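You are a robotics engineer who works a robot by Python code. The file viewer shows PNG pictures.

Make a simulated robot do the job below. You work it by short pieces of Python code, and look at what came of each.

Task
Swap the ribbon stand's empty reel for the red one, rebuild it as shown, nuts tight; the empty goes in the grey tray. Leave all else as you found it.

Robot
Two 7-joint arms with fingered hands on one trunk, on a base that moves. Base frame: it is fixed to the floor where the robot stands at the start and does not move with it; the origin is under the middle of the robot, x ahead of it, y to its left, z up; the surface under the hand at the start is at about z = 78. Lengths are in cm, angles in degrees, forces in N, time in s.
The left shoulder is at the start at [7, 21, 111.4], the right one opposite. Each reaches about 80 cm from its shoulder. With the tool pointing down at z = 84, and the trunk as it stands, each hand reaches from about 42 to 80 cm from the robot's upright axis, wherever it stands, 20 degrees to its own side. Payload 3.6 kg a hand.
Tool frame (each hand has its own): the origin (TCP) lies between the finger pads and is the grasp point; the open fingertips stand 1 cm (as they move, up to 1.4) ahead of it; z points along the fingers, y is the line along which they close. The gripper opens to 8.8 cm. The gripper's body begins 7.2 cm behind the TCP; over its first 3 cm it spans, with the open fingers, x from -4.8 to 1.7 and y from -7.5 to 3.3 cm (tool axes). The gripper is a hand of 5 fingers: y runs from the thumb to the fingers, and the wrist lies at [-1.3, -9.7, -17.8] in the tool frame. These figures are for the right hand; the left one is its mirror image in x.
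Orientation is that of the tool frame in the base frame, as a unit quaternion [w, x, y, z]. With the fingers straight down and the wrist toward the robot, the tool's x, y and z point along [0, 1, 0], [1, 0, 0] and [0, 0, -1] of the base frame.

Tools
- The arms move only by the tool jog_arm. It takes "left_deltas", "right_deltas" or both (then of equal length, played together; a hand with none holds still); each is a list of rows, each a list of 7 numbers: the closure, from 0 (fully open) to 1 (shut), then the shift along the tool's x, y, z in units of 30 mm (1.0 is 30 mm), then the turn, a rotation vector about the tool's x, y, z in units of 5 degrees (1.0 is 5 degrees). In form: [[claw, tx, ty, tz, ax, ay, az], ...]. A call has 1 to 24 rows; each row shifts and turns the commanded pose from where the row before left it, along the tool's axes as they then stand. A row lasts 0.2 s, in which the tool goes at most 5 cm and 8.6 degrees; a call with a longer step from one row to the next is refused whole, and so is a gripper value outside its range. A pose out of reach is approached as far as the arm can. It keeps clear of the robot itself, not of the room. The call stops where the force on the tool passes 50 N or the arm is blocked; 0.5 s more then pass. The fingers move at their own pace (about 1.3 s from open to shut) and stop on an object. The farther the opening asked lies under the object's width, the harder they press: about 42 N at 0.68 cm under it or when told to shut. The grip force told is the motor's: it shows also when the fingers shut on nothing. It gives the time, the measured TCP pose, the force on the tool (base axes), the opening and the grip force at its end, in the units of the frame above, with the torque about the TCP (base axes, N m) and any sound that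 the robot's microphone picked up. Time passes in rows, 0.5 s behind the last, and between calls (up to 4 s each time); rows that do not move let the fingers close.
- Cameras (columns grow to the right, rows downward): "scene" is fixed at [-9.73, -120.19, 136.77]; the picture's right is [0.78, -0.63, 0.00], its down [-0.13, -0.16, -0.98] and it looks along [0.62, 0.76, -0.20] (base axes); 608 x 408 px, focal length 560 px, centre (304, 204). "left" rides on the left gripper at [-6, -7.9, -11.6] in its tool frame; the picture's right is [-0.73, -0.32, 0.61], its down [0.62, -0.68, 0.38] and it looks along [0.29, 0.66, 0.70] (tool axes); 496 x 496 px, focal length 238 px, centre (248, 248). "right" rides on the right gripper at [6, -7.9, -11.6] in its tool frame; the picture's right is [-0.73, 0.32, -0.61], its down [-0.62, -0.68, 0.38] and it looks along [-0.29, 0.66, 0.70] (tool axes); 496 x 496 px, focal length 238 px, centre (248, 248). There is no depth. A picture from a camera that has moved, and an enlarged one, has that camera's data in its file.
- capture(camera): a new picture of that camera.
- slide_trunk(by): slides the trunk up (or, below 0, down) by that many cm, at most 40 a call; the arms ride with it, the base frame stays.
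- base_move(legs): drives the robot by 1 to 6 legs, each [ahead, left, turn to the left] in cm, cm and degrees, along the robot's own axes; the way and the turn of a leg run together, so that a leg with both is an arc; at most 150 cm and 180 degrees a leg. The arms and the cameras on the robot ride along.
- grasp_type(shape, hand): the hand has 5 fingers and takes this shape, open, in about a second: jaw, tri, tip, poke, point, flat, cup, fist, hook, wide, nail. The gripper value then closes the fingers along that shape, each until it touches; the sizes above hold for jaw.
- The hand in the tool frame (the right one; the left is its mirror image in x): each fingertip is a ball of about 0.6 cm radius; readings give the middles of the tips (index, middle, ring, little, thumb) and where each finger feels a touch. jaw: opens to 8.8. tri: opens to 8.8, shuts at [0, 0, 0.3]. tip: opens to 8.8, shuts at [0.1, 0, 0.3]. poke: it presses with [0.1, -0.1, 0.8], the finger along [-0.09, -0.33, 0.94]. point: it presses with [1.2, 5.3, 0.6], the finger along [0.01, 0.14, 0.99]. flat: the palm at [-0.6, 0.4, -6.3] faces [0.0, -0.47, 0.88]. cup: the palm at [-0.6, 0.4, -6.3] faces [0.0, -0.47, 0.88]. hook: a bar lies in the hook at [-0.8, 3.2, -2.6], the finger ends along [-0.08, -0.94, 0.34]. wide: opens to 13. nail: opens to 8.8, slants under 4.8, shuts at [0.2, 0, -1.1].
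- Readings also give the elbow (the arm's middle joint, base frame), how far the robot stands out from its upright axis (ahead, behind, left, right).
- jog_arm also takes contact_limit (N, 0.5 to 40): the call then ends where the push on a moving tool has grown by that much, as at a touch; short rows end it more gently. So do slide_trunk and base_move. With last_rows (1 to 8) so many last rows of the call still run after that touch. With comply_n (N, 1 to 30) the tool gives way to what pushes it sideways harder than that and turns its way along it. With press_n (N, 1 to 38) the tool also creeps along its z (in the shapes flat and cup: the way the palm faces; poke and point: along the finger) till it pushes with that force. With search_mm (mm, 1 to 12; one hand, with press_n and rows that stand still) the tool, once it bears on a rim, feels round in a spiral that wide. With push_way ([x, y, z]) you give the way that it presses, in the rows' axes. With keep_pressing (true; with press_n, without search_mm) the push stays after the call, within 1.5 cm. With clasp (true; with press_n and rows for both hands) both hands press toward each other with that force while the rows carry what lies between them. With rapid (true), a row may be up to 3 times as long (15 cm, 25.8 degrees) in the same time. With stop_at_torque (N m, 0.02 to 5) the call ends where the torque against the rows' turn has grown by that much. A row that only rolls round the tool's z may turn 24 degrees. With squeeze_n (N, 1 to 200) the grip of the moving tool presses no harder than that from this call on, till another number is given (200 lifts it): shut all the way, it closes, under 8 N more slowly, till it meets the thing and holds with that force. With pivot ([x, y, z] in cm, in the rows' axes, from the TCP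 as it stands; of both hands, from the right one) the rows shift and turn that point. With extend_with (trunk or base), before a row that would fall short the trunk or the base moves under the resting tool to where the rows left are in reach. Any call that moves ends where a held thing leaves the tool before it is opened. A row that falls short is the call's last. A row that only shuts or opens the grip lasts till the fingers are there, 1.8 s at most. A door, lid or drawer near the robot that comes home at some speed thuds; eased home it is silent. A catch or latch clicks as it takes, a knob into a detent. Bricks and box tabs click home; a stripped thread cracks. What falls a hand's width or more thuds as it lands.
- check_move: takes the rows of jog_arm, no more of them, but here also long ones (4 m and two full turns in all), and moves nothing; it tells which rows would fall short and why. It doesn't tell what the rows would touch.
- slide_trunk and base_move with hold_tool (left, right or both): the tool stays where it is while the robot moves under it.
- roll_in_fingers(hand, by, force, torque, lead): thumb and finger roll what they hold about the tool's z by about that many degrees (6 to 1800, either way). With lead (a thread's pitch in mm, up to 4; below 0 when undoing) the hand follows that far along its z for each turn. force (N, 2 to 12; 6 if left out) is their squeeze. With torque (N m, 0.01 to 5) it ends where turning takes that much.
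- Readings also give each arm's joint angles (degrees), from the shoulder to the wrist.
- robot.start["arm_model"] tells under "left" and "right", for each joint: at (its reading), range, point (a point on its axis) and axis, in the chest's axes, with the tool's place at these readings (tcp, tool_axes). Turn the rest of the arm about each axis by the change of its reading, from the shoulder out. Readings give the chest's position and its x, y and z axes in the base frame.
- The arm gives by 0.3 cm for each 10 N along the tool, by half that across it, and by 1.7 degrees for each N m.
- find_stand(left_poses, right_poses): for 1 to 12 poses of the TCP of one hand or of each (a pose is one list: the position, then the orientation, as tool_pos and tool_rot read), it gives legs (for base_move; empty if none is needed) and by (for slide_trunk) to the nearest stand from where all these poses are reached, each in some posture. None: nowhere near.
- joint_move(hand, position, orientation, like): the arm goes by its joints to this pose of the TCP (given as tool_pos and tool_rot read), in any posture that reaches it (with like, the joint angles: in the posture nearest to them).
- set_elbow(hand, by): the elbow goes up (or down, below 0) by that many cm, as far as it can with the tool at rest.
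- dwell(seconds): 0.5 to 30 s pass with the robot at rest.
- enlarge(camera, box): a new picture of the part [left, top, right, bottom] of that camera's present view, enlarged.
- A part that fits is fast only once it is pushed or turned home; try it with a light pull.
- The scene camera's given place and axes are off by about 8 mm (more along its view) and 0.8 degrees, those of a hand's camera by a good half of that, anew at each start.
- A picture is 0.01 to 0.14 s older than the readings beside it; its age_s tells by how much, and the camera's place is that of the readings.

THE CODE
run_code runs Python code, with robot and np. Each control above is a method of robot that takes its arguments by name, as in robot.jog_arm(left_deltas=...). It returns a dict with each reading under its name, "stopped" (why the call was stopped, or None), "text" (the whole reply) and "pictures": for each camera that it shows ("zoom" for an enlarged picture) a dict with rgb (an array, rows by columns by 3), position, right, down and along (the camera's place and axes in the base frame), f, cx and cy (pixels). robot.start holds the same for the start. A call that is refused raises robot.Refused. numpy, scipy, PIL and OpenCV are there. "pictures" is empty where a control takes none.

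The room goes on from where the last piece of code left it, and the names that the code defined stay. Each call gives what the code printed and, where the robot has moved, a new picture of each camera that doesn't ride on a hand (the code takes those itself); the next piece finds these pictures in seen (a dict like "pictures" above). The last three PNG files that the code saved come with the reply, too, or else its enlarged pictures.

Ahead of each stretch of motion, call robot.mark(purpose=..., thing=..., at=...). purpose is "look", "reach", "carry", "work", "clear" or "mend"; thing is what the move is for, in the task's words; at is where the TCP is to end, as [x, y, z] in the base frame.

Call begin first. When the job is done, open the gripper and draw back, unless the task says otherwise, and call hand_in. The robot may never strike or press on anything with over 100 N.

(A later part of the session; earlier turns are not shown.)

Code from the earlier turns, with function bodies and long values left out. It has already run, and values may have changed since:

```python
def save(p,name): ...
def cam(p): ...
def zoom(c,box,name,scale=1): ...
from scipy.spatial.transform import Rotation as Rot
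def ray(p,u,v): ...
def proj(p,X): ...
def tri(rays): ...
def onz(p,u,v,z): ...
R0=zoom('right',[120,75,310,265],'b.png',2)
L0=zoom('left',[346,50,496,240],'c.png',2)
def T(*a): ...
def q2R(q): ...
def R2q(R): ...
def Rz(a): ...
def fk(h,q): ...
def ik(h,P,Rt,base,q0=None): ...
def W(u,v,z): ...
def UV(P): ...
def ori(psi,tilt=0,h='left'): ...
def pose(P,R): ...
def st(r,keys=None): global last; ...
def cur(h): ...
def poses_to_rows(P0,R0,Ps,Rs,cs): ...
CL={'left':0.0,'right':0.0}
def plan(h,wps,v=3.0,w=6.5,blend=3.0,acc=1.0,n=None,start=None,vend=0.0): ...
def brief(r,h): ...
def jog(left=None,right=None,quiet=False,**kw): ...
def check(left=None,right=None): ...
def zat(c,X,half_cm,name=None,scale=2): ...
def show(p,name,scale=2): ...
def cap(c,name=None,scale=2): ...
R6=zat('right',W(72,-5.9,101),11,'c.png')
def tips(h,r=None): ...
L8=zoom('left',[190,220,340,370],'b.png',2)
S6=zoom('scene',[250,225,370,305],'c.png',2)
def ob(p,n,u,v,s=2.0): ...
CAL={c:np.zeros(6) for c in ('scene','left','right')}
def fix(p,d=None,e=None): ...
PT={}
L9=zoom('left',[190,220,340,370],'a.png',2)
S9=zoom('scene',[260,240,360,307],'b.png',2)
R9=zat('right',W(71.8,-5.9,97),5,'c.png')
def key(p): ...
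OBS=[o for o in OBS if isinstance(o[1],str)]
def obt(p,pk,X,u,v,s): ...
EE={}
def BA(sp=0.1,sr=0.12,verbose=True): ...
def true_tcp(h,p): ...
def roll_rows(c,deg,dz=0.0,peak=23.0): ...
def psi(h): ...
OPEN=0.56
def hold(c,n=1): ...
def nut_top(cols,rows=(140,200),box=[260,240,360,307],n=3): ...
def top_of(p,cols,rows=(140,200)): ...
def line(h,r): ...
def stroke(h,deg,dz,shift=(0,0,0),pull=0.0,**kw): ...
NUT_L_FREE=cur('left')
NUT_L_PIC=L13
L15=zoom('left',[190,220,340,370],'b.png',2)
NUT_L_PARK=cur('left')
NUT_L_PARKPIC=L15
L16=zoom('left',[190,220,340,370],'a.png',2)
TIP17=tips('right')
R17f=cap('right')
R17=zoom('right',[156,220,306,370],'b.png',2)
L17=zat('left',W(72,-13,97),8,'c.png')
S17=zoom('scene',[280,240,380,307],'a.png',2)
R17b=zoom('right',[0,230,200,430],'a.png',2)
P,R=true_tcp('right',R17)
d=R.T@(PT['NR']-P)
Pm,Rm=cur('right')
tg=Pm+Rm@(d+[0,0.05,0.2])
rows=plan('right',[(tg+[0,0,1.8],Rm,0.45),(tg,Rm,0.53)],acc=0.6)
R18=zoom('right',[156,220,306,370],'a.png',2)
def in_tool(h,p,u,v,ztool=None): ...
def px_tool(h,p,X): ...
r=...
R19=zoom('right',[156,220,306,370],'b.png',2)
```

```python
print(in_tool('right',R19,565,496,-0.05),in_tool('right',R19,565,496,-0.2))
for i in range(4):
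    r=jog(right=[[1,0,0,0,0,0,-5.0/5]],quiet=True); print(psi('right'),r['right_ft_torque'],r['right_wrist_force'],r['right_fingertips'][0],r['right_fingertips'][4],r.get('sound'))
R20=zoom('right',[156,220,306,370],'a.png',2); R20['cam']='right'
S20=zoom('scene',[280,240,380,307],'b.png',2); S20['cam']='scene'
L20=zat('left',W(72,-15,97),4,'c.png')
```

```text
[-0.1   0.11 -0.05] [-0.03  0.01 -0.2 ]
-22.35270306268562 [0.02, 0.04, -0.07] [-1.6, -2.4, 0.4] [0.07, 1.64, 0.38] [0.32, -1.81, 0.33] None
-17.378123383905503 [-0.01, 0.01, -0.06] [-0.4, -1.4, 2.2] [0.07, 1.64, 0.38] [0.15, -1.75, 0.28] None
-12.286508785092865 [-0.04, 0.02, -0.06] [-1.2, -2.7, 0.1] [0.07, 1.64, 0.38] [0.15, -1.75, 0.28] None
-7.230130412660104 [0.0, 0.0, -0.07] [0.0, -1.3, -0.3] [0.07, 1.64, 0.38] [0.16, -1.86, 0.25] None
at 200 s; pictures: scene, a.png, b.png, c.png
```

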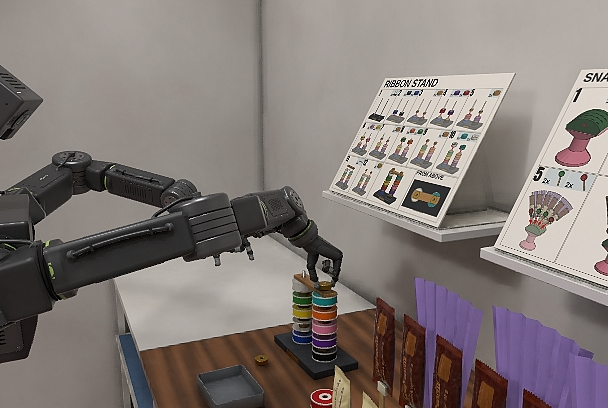

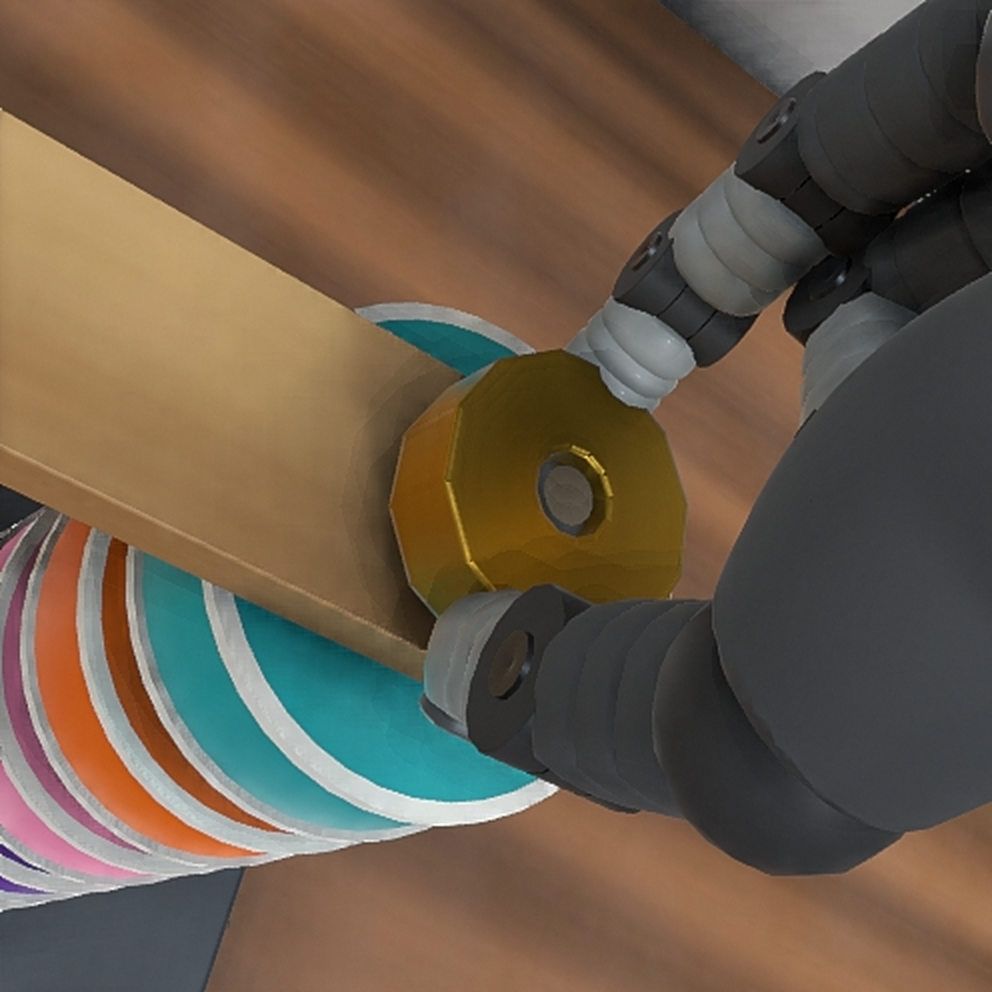

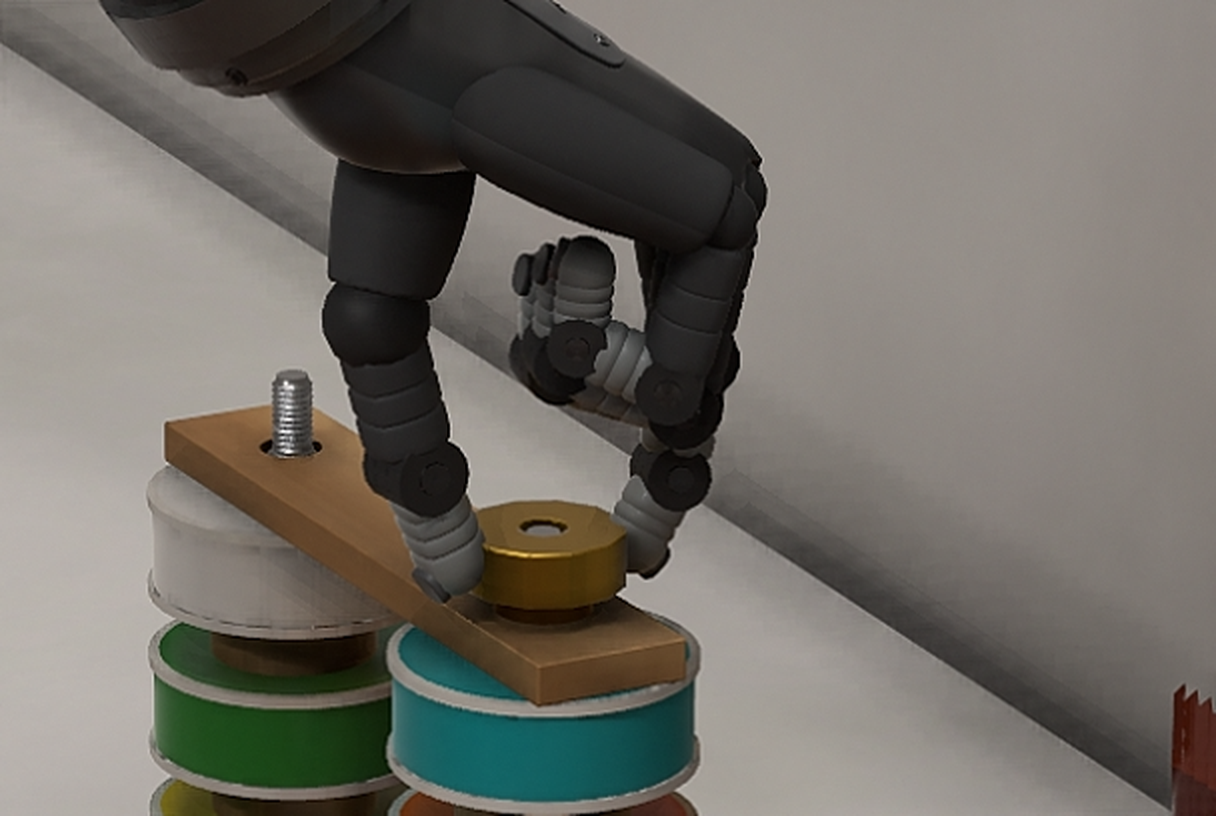

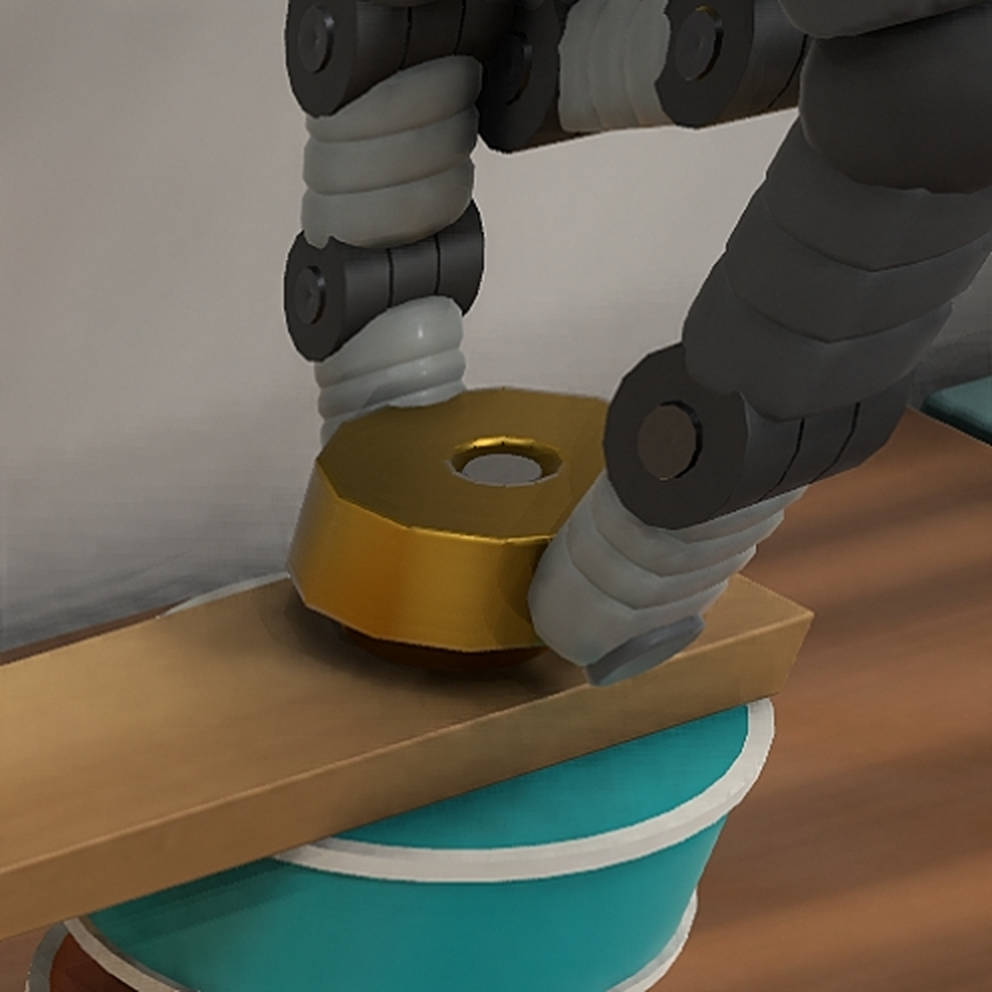

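```python
rows=roll_rows(1,-62,-0.02,17); check(right=rows)
r=jog(right=rows,quiet=True,squeeze_n=12); line('right',r); print(psi('right'),r['right_joint angles'])
BOXR=[280,240,380,307]; COLR=(262,274)
TR0=top_of(S17,COLR,(232,280))
for i in range(6):
    r=stroke('right',-90,-0.031); line('right',r)
    print('  rise',(TR0-nut_top(COLR,(232,280),BOXR))/29)
R21=zoom('right',[156,220,306,370],'a.png',2); R21['cam']='right'
S21=zoom('scene',BOXR,'b.png',2); S21['cam']='scene'
L21=zat('left',W(72,-15,97),4,'c.png')
```

```text
right hand would fall short: row 4, 5 (row 4: joint 7 at its end (1 is at the shoulder); short by 0.0 cm and 14.0 degrees; another posture of the arm reaches the last pose; with extend_with the robot looks for a place from which the rows are in reach)
right fingertips at the last pose, as now bent (base frame): [[67.3, -31.8, 96.4], [66.5, -33.6, 101.6], [67.3, -34.8, 102.2], [67.9, -35.6, 102.6], [64.8, -34.1, 96.5]]
200.9 [ 72.2  -16.09  96.75] F [ 1.11 -0.76  0.2 ] tq [-0.05, 0.02, -0.04] tips [0.0, 1.78, 0.34] [-0.04, -1.83, 0.23]  
34.57633369169054 [96.5, 14.7, -96.0, 55.7, -87.3, 53.2, -172.0]
204.4 [ 72.27 -16.12  96.74] F [-0.66 -0.68  0.1 ] tq [0.01, -0.01, -0.05] tips [0.08, 2.49, 0.22] [0.0, -2.6, 0.29]  
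  rise 0.020469243675231334
205.5 [ 72.08 -16.15  96.71] F [-1.19  0.64 -0.4 ] tq [0.01, -0.01, 0.02] tips [0.08, 2.49, 0.22] [0.0, -2.6, 0.29]  
  rise 0.01986231544781237
206.6 [ 71.96 -16.22  96.68] F [-0.12 -0.34  0.8 ] tq [0.01, 0.02, 0.0] tips [0.08, 2.49, 0.22] [0.0, -2.6, 0.29]  
  rise 0.02103830501167867
207.5 [ 71.81 -16.33  96.63] F [0.34 0.7  0.1 ] tq [0.01, 0.0, 0.01] tips [0.08, 2.49, 0.22] [0.0, -2.6, 0.29]  
  rise 0.020525107932997867
208.8 [ 71.75 -16.37  96.56] F [0.39 0.51 0.7 ] tq [-0.05, 0.01, 0.0] tips [0.08, 2.49, 0.22] [0.0, -2.6, 0.29]  
  rise 0.02010054127110991
210.1 [ 71.67 -16.36  96.62] F [-0.51 -0.85  0.8 ] tq [0.02, -0.01, 0.02] tips [0.08, 2.49, 0.22] [0.0, -2.6, 0.29]  
  rise 0.0188608970492941
at 210 s; pictures: scene, a.png, b.png, c.png
```

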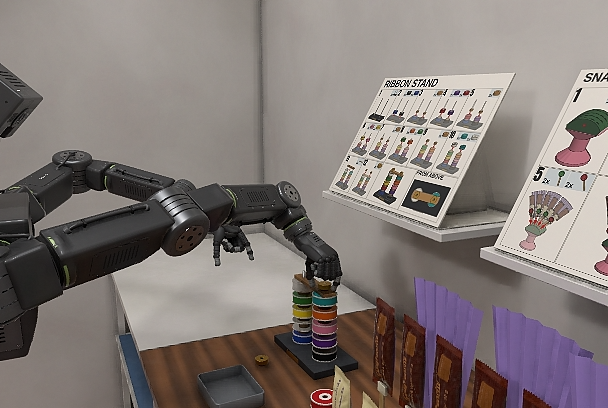

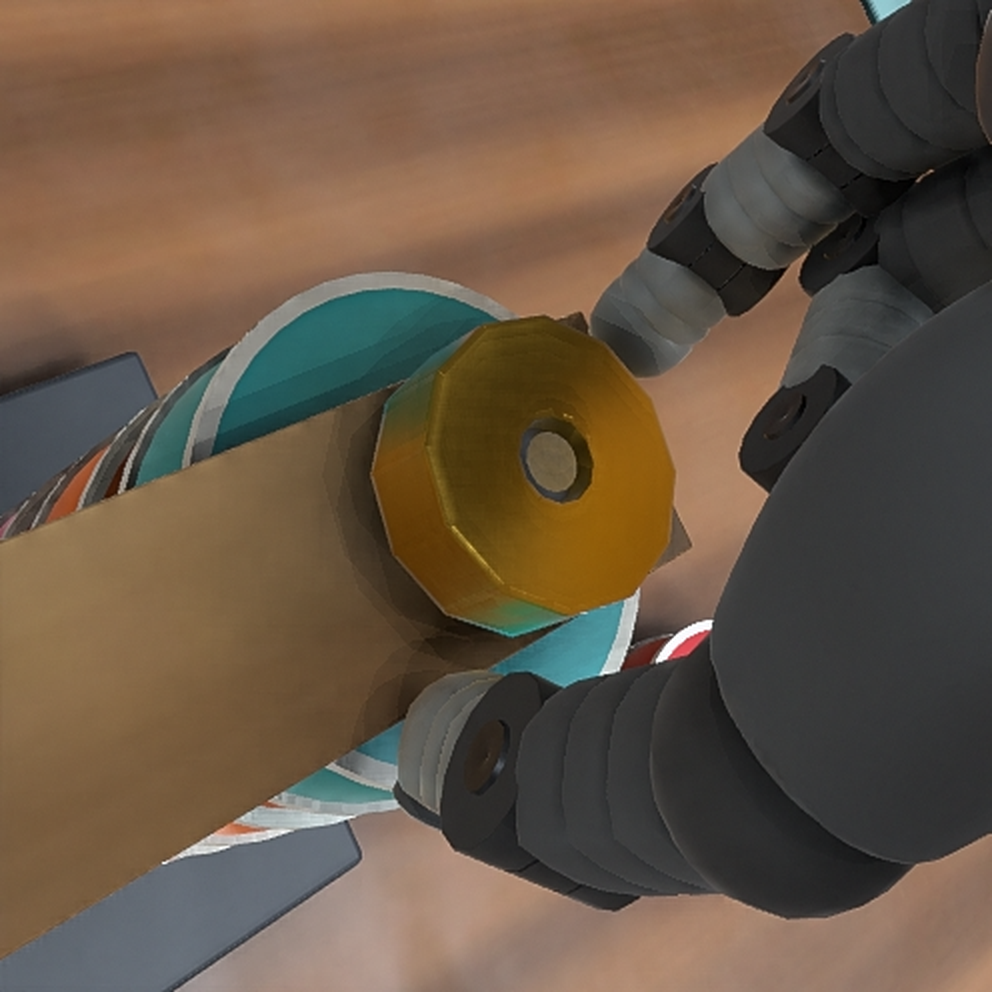

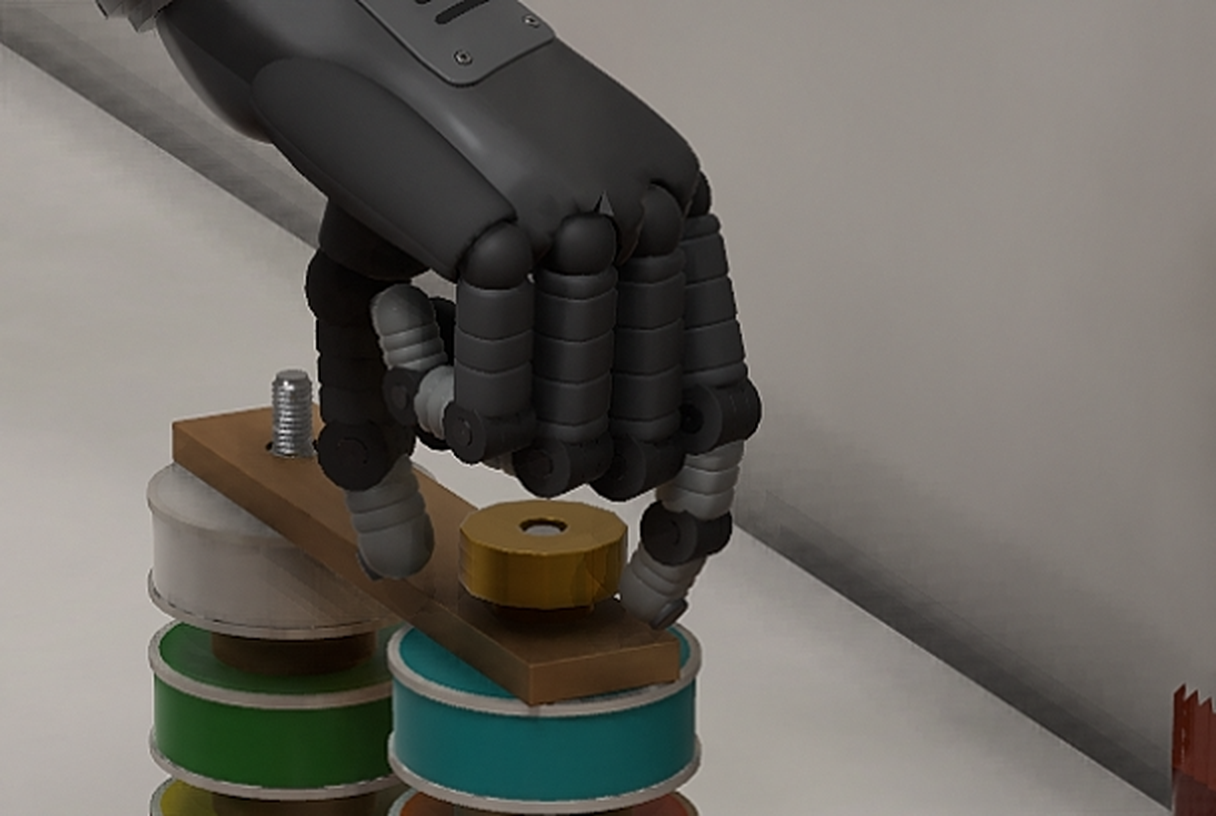

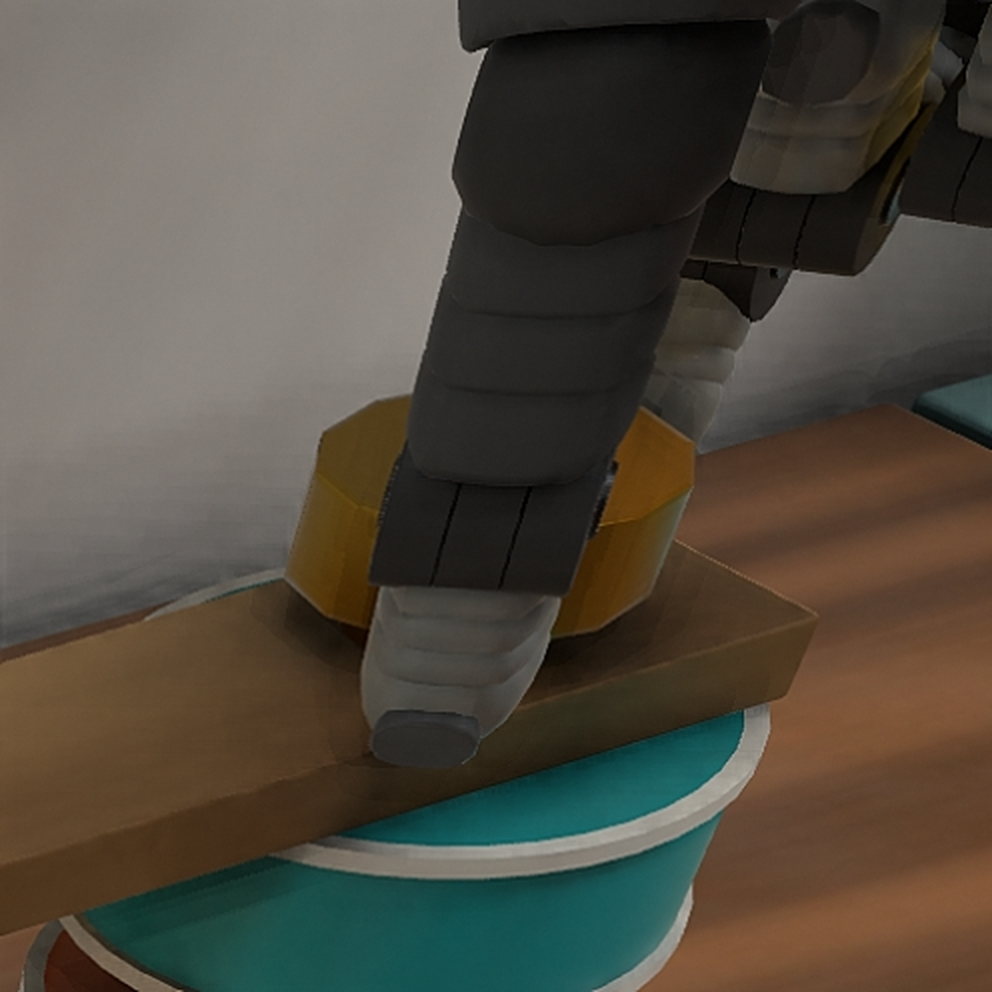

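```python
print(last['text']); print(psi('right'))
for a in (-70,-80,-85): 
    print(a); check(right=roll_rows(OPEN,a,0,19))
print(in_tool('right',R21,550,461,-0.2),in_tool('right',R21,550,461,-0.35))
ob(R21,'NR',550,461); R21b=zoom('right',[0,296,200,496],'a.png',2); R21b['cam']='right'
print(proj(fix(R21b),np.array([PT[k] for k in ('NL','gFL','gBL','gFR')]))*2, proj(fix(R21),np.array([PT[k] for k in ('gFR','gBR')]))*2)
```

```text
t: 210.1
left_tool_pos: [58.95, -8.34, 97.91]
left_tool_rot: [0.171, 0.735, 0.626, -0.196]
left_wrist_force: [-0.7, 0.5, 0.8]
left_ft_torque: [-0.02, 0.0, -0.03]
left_grip_width: 7.26
left_finger_force: 0.1
left_shape: tip
left_fingertips: [[0.1, 4.31, 0.34], [0.7, -0.32, -4.02], [2.1, -0.44, -4.67], [3.12, -0.58, -5.22], [-0.1, -4.41, 0.24]]
left_joint angles: [117.7, 61.1, -122.2, 110.4, 80.1, -34.6, 70.7]
left_elbow: [32.95, 25.82, 118.13]
right_tool_pos: [65.7, -32.98, 96.62]
right_tool_rot: [-0.001, 0.984, 0.18, 0.009]
right_wrist_force: [-0.7, -0.7, 0.8]
right_ft_torque: [0.02, -0.01, 0.02]
right_grip_width: 3.89
right_finger_force: 0.1
right_shape: tip
right_fingertips: [[0.08, 2.49, 0.22], [-0.69, -0.25, -3.94], [-2.12, -0.63, -4.64], [-3.08, -0.77, -5.2], [0.0, -2.6, 0.29]]
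right_joint angles: [102.6, -18.4, -142.2, 22.4, -70.6, 81.8, -87.7]
right_elbow: [31.92, -31.79, 115.9]
right hand out of reach, approached as far as the arm can: row 2 (row 2: joint 3, 6 at its end (1 is at the shoulder); short by 0.1 cm and 7.0 degrees)
right joints allow a turn about the tool's z of: [0.0, -90.0]
trunk travel left (down, up): [-65.2, 28.8]
robot x, y, heading: [-0.06, -14.37, -13.4]
stands out: [71.6, 26.7, 54.4, 27.6]
chest position: [0.3, -14.27, 111.56]
chest axes: [[0.9726, -0.2324, -0.0033], [0.2324, 0.9726, -0.0016], [0.0036, 0.0008, 1.0]]
-55.46801242234966
-70
every row is in reach
right fingertips at the last pose, as now bent (base frame): [[68.0, -33.1, 96.4], [65.1, -33.9, 100.6], [64.8, -35.3, 101.2], [64.7, -36.3, 101.8], [62.9, -33.2, 96.3]]
-80
every row is in reach
right fingertips at the last pose, as now bent (base frame): [[67.9, -32.7, 96.4], [65.2, -33.9, 100.6], [65.2, -35.3, 101.2], [65.3, -36.3, 101.8], [62.9, -33.6, 96.3]]
-85
every row is in reach
right fingertips at the last pose, as now bent (base frame): [[67.9, -32.5, 96.4], [65.3, -33.9, 100.6], [65.4, -35.3, 101.2], [65.5, -36.3, 101.8], [63.0, -33.9, 96.3]]
[ 0.39  0.28 -0.2 ] [ 0.46  0.18 -0.35]
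[[ 133.76  505.03]
 [-215.72 1121.35]
 [-442.41  348.99]
 [1030.63  273.99]] [[342.59 867.8 ]
 [117.55 357.75]]
at 210 s; pictures: scene, a.png
```

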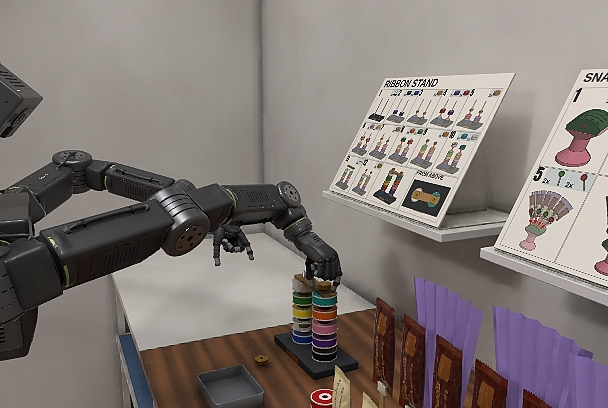

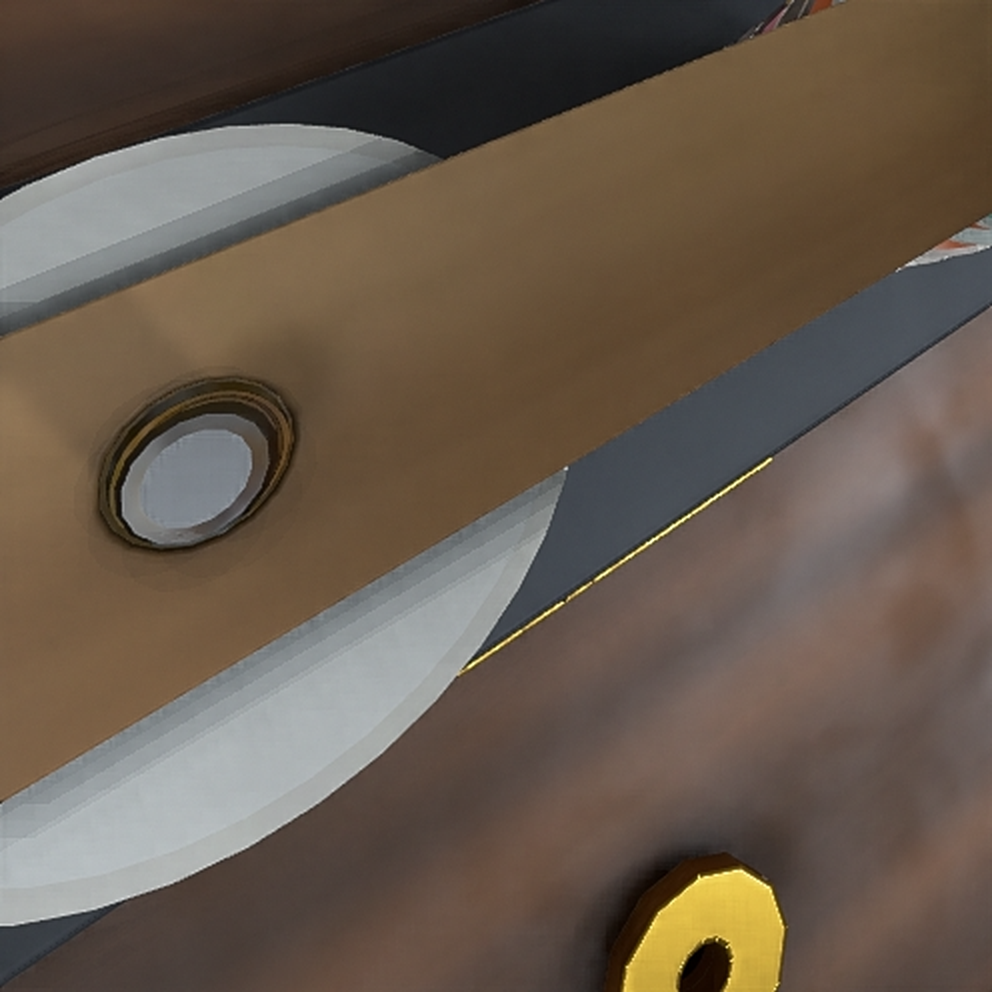

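```python
_jog=jog
def jog(left=None,right=None,quiet=False,**kw):
    r=_jog(left=left,right=right,quiet=quiet,**kw)
    bad=[k for k in r if 'out of reach' in k]
    if bad: raise RuntimeError(str([(k,r[k]) for k in bad]))
    return r
for a in [(R21b,'NL',197,478),(R21,'gFR',361,861),(R21,'gBR',136,352)]: ob(*a)
BA(sp=0.13,verbose=False); print(CAL,UV(PT['NL']),UV(PT['NR']))
P,R=true_tcp('right',R21); d=R.T@(PT['NR']-P); print('true',UV(P),'nut in tool',d,R[:,2])
Pm,Rm=cur('right')
tg=Pm+(PT['NR']-P)+[0,0,-0.12]
robot.mark(purpose='work',thing='right nut',at=[float(x) for x in tg])
rows=plan('right',[(tg,ori(-43,0),OPEN)],n=3)
check(right=rows+roll_rows(1,-73,0,19)+roll_rows(1,73,0,19))
r=jog(right=rows)
R22=zoom('right',[156,220,306,370],'a.png',2); R22['cam']='right'
print(px_tool('right',R22,[0,0,-0.12]))
```

```text
{'scene': array([-0.05, -1.25,  0.59,  0.11, -0.26,  0.34]), 'left': array([ 0.35,  0.35, -0.29,  0.14,  0.28,  0.2 ]), 'right': array([ 0.15, -0.41, -0.51, -0.2 ,  0.26,  0.07])} [71.9  -6.07 96.89] [ 72.12 -16.04  96.9 ]
true [ 71.66 -16.11  96.6 ] nut in tool [ 0.42  0.2  -0.29] [ 0.02  0.01 -1.  ]
every row is in reach
right fingertips at the last pose, as now bent (base frame): [[67.3, -35.3, 96.5], [65.2, -33.3, 100.8], [63.8, -33.8, 101.4], [62.9, -34.3, 102.0], [64.5, -31.0, 96.5]]
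t=211.4 right uvz=[ 71.92 -16.32  96.7 ] z-axis=[ 0. -0. -1.] y-axis=[ 0.74 -0.68  0.  ] F=[-0.53 -0.34 -0.1 ] tq=[-0.02, 0.03, -0.02] w=3.82 gf=0.0 q=[109.2, -12.6, -140.6, 38.7, -72.6, 71.9, -91.1]
    right joints allow a turn about the tool's z of : [10.0, -70.0]
[557.7  515.33]
at 211 s; pictures: scene, a.png
```

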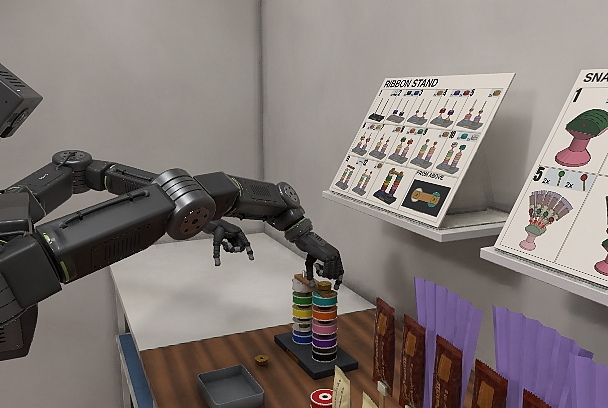

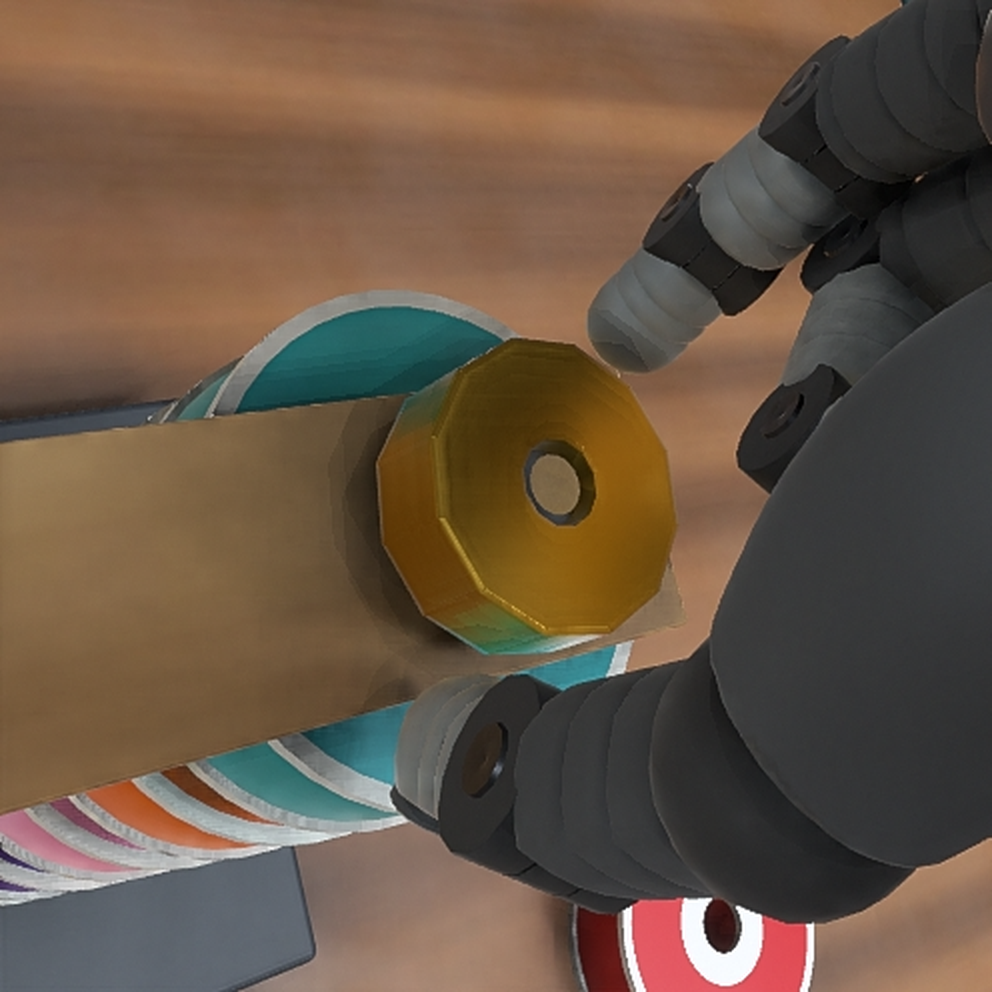

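```python
for a in [(R22,'NR',555,485),(R22,'gFR',315,957),(R22,'red',722,925)]: ob(*a)
BA(sp=0.13,sr=0.15)
P,R=true_tcp('right',R22); d=R.T@(PT['NR']-P); print('true',UV(P),'nut in tool',d,R[:,2])
print(in_tool('right',R22,555,485,-0.1),in_tool('right',R22,567,496,-0.1))
```

```text
cost 26.13171591285083 n 94
scene [-0.07 -1.24  0.5   0.12 -0.25  0.33] +- [0.44 0.4  0.47 0.18 0.2  0.19]
left [ 0.34  0.36 -0.3   0.16  0.29  0.2 ] +- [0.08 0.08 0.09 0.23 0.25 0.16]
right [ 0.12 -0.41 -0.53 -0.19  0.33  0.1 ] +- [0.07 0.06 0.08 0.16 0.16 0.15]
left [ 49.36  -5.51 117.91] [-0.03  0.02 -0.01] [ 0.01 -0.01 -0.04]
left [ 49.51  -4.71 117.9 ] [-0.02 -0.06  0.08] [-0.07  0.03  0.01]
left [ 51.17  -6.44 110.91] [ 0.06 -0.06  0.09] [ 0.   -0.08 -0.  ]
left [ 58.56 -25.46 112.62] [ 0.14 -0.22 -0.02] [-0.02 -0.03 -0.02]
left [ 59.08 -26.01 108.64] [-0.02 -0.06  0.08] [ 0.    0.03 -0.  ]
right [ 36.05 -27.44 111.03] [ 0.01 -0.05 -0.05] [-0.08 -0.01  0.03]
right [ 36.32 -26.88 111.08] [-0.    0.02 -0.08] [0.02 0.03 0.01]
right [ 36.43 -26.97 110.99] [-0.19 -0.07  0.05] [ 0.06  0.   -0.07]
right [ 36.43 -26.96 110.99] [-0.   -0.02 -0.04] [-0.02  0.01  0.01]
right [ 65.1  -22.67 111.98] [ 0.03  0.18 -0.04] [0.02 0.07 0.02]
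right [ 66.56 -23.19 108.48] [-0.05  0.15 -0.06] [0.03 0.01 0.01]
right [ 68.27 -23.62 108.36] [-0.01  0.18  0.01] [ 0.07 -0.09 -0.05]
NL [71.92 -6.1  96.9 ] +- [0.07 0.07 0.06]
NR [ 72.13 -16.07  96.92] +- [0.07 0.08 0.07]
bBL [73.36 -3.58 95.41] +- [0.08 0.08 0.07]
bBR [ 73.66 -18.53  95.41] +- [0.07 0.08 0.07]
bFL [70.39 -3.67 95.42] +- [0.07 0.07 0.07]
bFR [ 70.73 -18.6   95.43] +- [0.07 0.08 0.07]
gBL [77.06 -0.52 79.84] +- [0.16 0.11 0.11]
gBR [ 77.63 -21.37  79.84] +- [0.1  0.11 0.11]
gFL [66.38 -0.87 79.84] +- [0.11 0.09 0.11]
gFR [ 66.8  -21.58  79.83] +- [0.08 0.09 0.11]
red [ 64.47 -31.22  80.17] +- [0.1  0.11 0.12]
  big left gFL 692.0 789.0 [-1.66  0.21]
  big right gFR 520.0 964.0 [ 1.61 -0.16]
true [ 71.87 -16.16  96.64] nut in tool [ 0.24  0.14 -0.28] [ 0. -0. -1.]
[ 0.15  0.26 -0.1 ] [-0.02  0.24 -0.1 ]
at 211 s; pictures: none, as the robot has not moved
```

```python
def camR(p):
    R=np.array([p['right'],p['down'],p['along']],float).T; U,_,Vt=np.linalg.svd(R); return U@Vt
def mount(p,r,h):
    P,R=np.array(r[h+'_tool_pos']),q2R(r[h+'_tool_rot']); return R.T@(np.array(p['position'])-P),R.T@camR(p)
np.set_printoptions(precision=3)
print(mount(R0,robot.start,'right')); print(mount(L0,robot.start,'left'))
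print(mount(R22,last,'right')[0]); pp=cap('right'); print(mount(pp,last,'right')[0], pp['position'],R22['position'])
pl_=cap('left'); print(mount(pl_,last,'left')[0])
print(NUT_L_FREE[1].T@(np.array(NUT_L_PIC['position'])-NUT_L_FREE[0]), NUT_L_PARK[1].T@(np.array(NUT_L_PARKPIC['position'])-NUT_L_PARK[0]))
np.set_printoptions(precision=2)
```

```text
(array([  6.113,  -7.813, -11.531]), array([[-0.726, -0.624, -0.29 ],
       [ 0.322, -0.68 ,  0.659],
       [-0.608,  0.385,  0.695]]))
(array([ -5.991,  -7.953, -11.547]), array([[-0.726,  0.624,  0.289],
       [-0.322, -0.68 ,  0.658],
       [ 0.607,  0.385,  0.695]]))
[  5.924  -7.787 -11.817]
[  5.924  -7.787 -11.817] [ 66.56 -23.19 108.48] [ 66.56 -23.19 108.48]
[ -5.998  -7.914 -11.587]
[ -5.715  -7.877 -11.587] [ -5.955  -7.826 -11.497]
at 211 s; pictures: none, as the robot has not moved
```

```python
MR={'right':mount(R0,robot.start,'right')[1],'left':mount(L0,robot.start,'left')[1]}
MP={'right':np.array([6,-7.9,-11.6]),'left':np.array([-6,-7.9,-11.6])}
def tool_of(p):
    R=camR(p)@MR[p['cam']].T; return np.array(p['position'])-R@MP[p['cam']],R
def true_tcp(h,p):
    P,R=tool_of(p); e=EE[key(p)]; c0=np.array(p['position']); Rr=Rot.from_rotvec(np.radians(e[3:])).as_matrix()
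    return c0+e[:3]+Rr@(P-c0),Rr@R
def tray(p,u,v):
    P,R=tool_of(p); o,d=ray(fix(p),u/2,v/2); return R.T@(o-P),R.T@d
def in_tool(h,p,u,v,ztool):
    o,d=tray(p,u,v); return o+d*(ztool-o[2])/d[2]
def px_tool(h,p,X):
    P,R=tool_of(p); return proj(fix(p),P+np.asarray(X)@R.T)*2
def tw(p,x): P,R=tool_of(p); return P+R@np.array(x)
t17=(TIP17[[0,4]]-W(71.69,-16.02,100.38))@ori(-34.9,0); print(t17)
OBS=[o for o in OBS if isinstance(o[1],str)]
i6,t6=tw(L8,[0.04,3.84,0.28]),tw(L8,[0.01,-4.0,0.29]); i9,t9=tw(L9,[-0.01,2.98,0.31]),tw(L9,[-0.03,-3.09,0.35]); i17,th17=tw(R17,t17[0]),tw(R17,t17[1])
obt(L8,L8,i6,266,188,5);obt(S6,L8,i6,676,281,3);obt(R6,L8,i6,541,376,3);obt(S6,L8,t6,348,318,4);obt(R6,L8,t6,358,353,4)
obt(L9,L9,i9,290,241,5);obt(S9,L9,i9,681,359,3);obt(R9,L9,i9,620,574,4);obt(S9,L9,t9,379,394,4);obt(R9,L9,t9,288,577,6)
obt(R17,R17,i17,665,262,5);obt(S17,R17,i17,712,372,3);obt(S17,R17,th17,321,349,4);obt(L17,R17,i17,675,174,5);obt(L17,R17,th17,712,364,8)
obt(R21,R21,tw(R21,[0.08,2.49,0.22]),641,324,6)
BA(sp=0.12,sr=0.12)
P,R=true_tcp('right',R22); d=R.T@(PT['NR']-P); print('true',UV(P),'nut in tool',d,R[:,2])
print(in_tool('right',R22,555,485,d[2]),in_tool('right',R22,567,496,-0.1))
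```

```text
[[-0.    3.5   0.3 ]
 [ 0.06 -3.46  0.3 ]]
cost 26.698514945053418 n 95
scene [-0.16 -1.27  0.39  0.11 -0.21  0.37] +- [0.44 0.39 0.44 0.17 0.2  0.18]
left [ 0.28  0.38 -0.24  0.17  0.37  0.24] +- [0.08 0.07 0.09 0.22 0.24 0.15]
right [ 0.02 -0.4  -0.61 -0.23  0.38  0.12] +- [0.06 0.06 0.08 0.15 0.15 0.14]
left [ 49.36  -5.51 117.91] [-0.03  0.03 -0.01] [ 0.02 -0.01 -0.02]
left [ 49.51  -4.71 117.9 ] [-0.02 -0.05  0.08] [-0.05  0.03  0.01]
left [ 51.17  -6.44 110.91] [ 0.04 -0.03  0.11] [-0.   -0.06 -0.01]
left [ 58.56 -25.46 112.62] [ 0.08 -0.23 -0.  ] [-0.02 -0.02 -0.01]
left [ 59.08 -26.01 108.64] [-0.03 -0.04  0.01] [ 0.01  0.03 -0.  ]
right [ 36.05 -27.44 111.03] [ 0.04 -0.04 -0.05] [-0.07 -0.02  0.03]
right [ 36.32 -26.88 111.08] [ 0.03  0.03 -0.08] [0.02 0.01 0.  ]
right [ 36.43 -26.97 110.99] [-0.14 -0.06  0.05] [ 0.04 -0.   -0.05]
right [ 36.43 -26.96 110.99] [ 0.01 -0.02 -0.02] [-0.01 -0.    0.  ]
right [ 65.1  -22.67 111.98] [ 0.06  0.12 -0.05] [0.01 0.06 0.01]
right [ 66.56 -23.19 108.48] [-0.04  0.1  -0.05] [0.02 0.01 0.  ]
right [ 68.27 -23.62 108.36] [-0.02  0.12  0.01] [ 0.05 -0.07 -0.03]
NL [71.92 -6.04 96.87] +- [0.06 0.06 0.06]
NR [ 72.12 -16.03  96.88] +- [0.06 0.07 0.06]
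bBL [73.36 -3.52 95.38] +- [0.07 0.07 0.07]
bBR [ 73.65 -18.49  95.38] +- [0.07 0.07 0.06]
bFL [70.39 -3.61 95.39] +- [0.07 0.06 0.06]
bFR [ 70.71 -18.56  95.4 ] +- [0.06 0.07 0.06]
gBL [77.05 -0.46 79.79] +- [0.15 0.1  0.11]
gBR [ 77.61 -21.34  79.8 ] +- [0.09 0.09 0.11]
gFL [66.37 -0.81 79.79] +- [0.1  0.08 0.1 ]
gFR [ 66.77 -21.55  79.79] +- [0.08 0.08 0.1 ]
red [ 64.43 -31.2   80.13] +- [0.09 0.1  0.11]
  big left gFL 692.0 789.0 [-1.69  0.13]
  big right gFR 520.0 964.0 [ 1.65 -0.19]
true [ 71.9  -16.33  96.85] nut in tool [ 0.37 -0.04 -0.04] [ 0. -0. -1.]
[ 0.37 -0.04 -0.04] [ 0.23 -0.1  -0.1 ]
at 211 s; pictures: none, as the robot has not moved
```

```python
robot.mark(purpose='work',thing='right nut',at=[float(x) for x in PT['NR']])
rows=[[OPEN,0.32/3,0.0,0.1/3,0,0,0]]+hold(OPEN)+hold(1)+roll_rows(1,-73,-0.025,20)
r=jog(right=rows,quiet=True,squeeze_n=12); line('right',r); print(psi('right'),r['right_joint angles'],r.get('right_touch'))
for i in range(5):
    r=stroke('right',-73,-0.025); line('right',r)
    print('  rise',(TR0-nut_top(COLR,(232,280),BOXR))/29,psi('right'),r['right_joint angles'])
R23=zoom('right',[156,220,306,370],'a.png',2); R23['cam']='right'
S23=zoom('scene',BOXR,'b.png',2); S23['cam']='scene'
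L23=zat('left',W(72,-15,97),4,'c.png')
```

```text
214.7 [ 72.21 -16.23  96.66] F [-0.58  0.68 -0.3 ] tq [0.0, -0.01, -0.03] tips [0.0, 1.6, 0.37] [0.1, -1.86, 0.28]  
30.31240661188291 [100.7, 14.0, -105.7, 57.5, -83.5, 48.6, -164.7] [[0.03, 1.34, 0.37], None, None, None, [0.09, -1.51, 0.31]]
220.5 [ 72.   -16.1   96.69] F [2.75 1.81 1.5 ] tq [-0.02, -0.06, -0.04] tips [0.08, 1.84, 0.29] [0.11, -1.82, 0.21]  
  rise 0.054340478436443095 30.38127287014042 [98.7, 15.1, -100.5, 58.6, -88.6, 51.2, -163.9]
226.1 [ 72.26 -16.02  96.85] F [ 3.48  2.19 -0.3 ] tq [0.01, -0.04, -0.04] tips [-0.01, 1.58, 0.39] [0.11, -1.82, 0.21]  
  rise 0.0801921549860524 30.38140234149717 [96.3, 15.4, -96.2, 58.5, -92.5, 52.9, -163.8]
231.5 [ 72.32 -16.12  96.72] F [ 3.14  1.9  -3.  ] tq [-0.01, -0.02, -0.08] tips [0.08, 1.75, 0.34] [0.1, -1.92, 0.24]  
  rise 0.09997373882415833 30.221137344112577 [97.1, 15.3, -97.3, 58.6, -91.4, 52.6, -163.7]
237.8 [ 72.23 -16.23  96.66] F [3.08 0.86 0.7 ] tq [0.02, -0.03, -0.03] tips [0.04, 1.63, 0.3] [-0.06, -1.94, 0.17]  
  rise 0.12410220998630107 30.47335299705437 [96.7, 15.0, -96.7, 57.8, -91.5, 53.0, -164.4]
243.5 [ 72.18 -16.2   96.7 ] F [1.22 2.98 1.  ] tq [0.02, 0.01, -0.04] tips [0.02, 1.68, 0.23] [0.1, -1.8, 0.17]  
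  rise 0.141103765081134 30.22083027878347 [97.0, 15.3, -96.9, 58.3, -91.5, 52.9, -163.9]
at 244 s; pictures: scene, a.png, b.png, c.png
```

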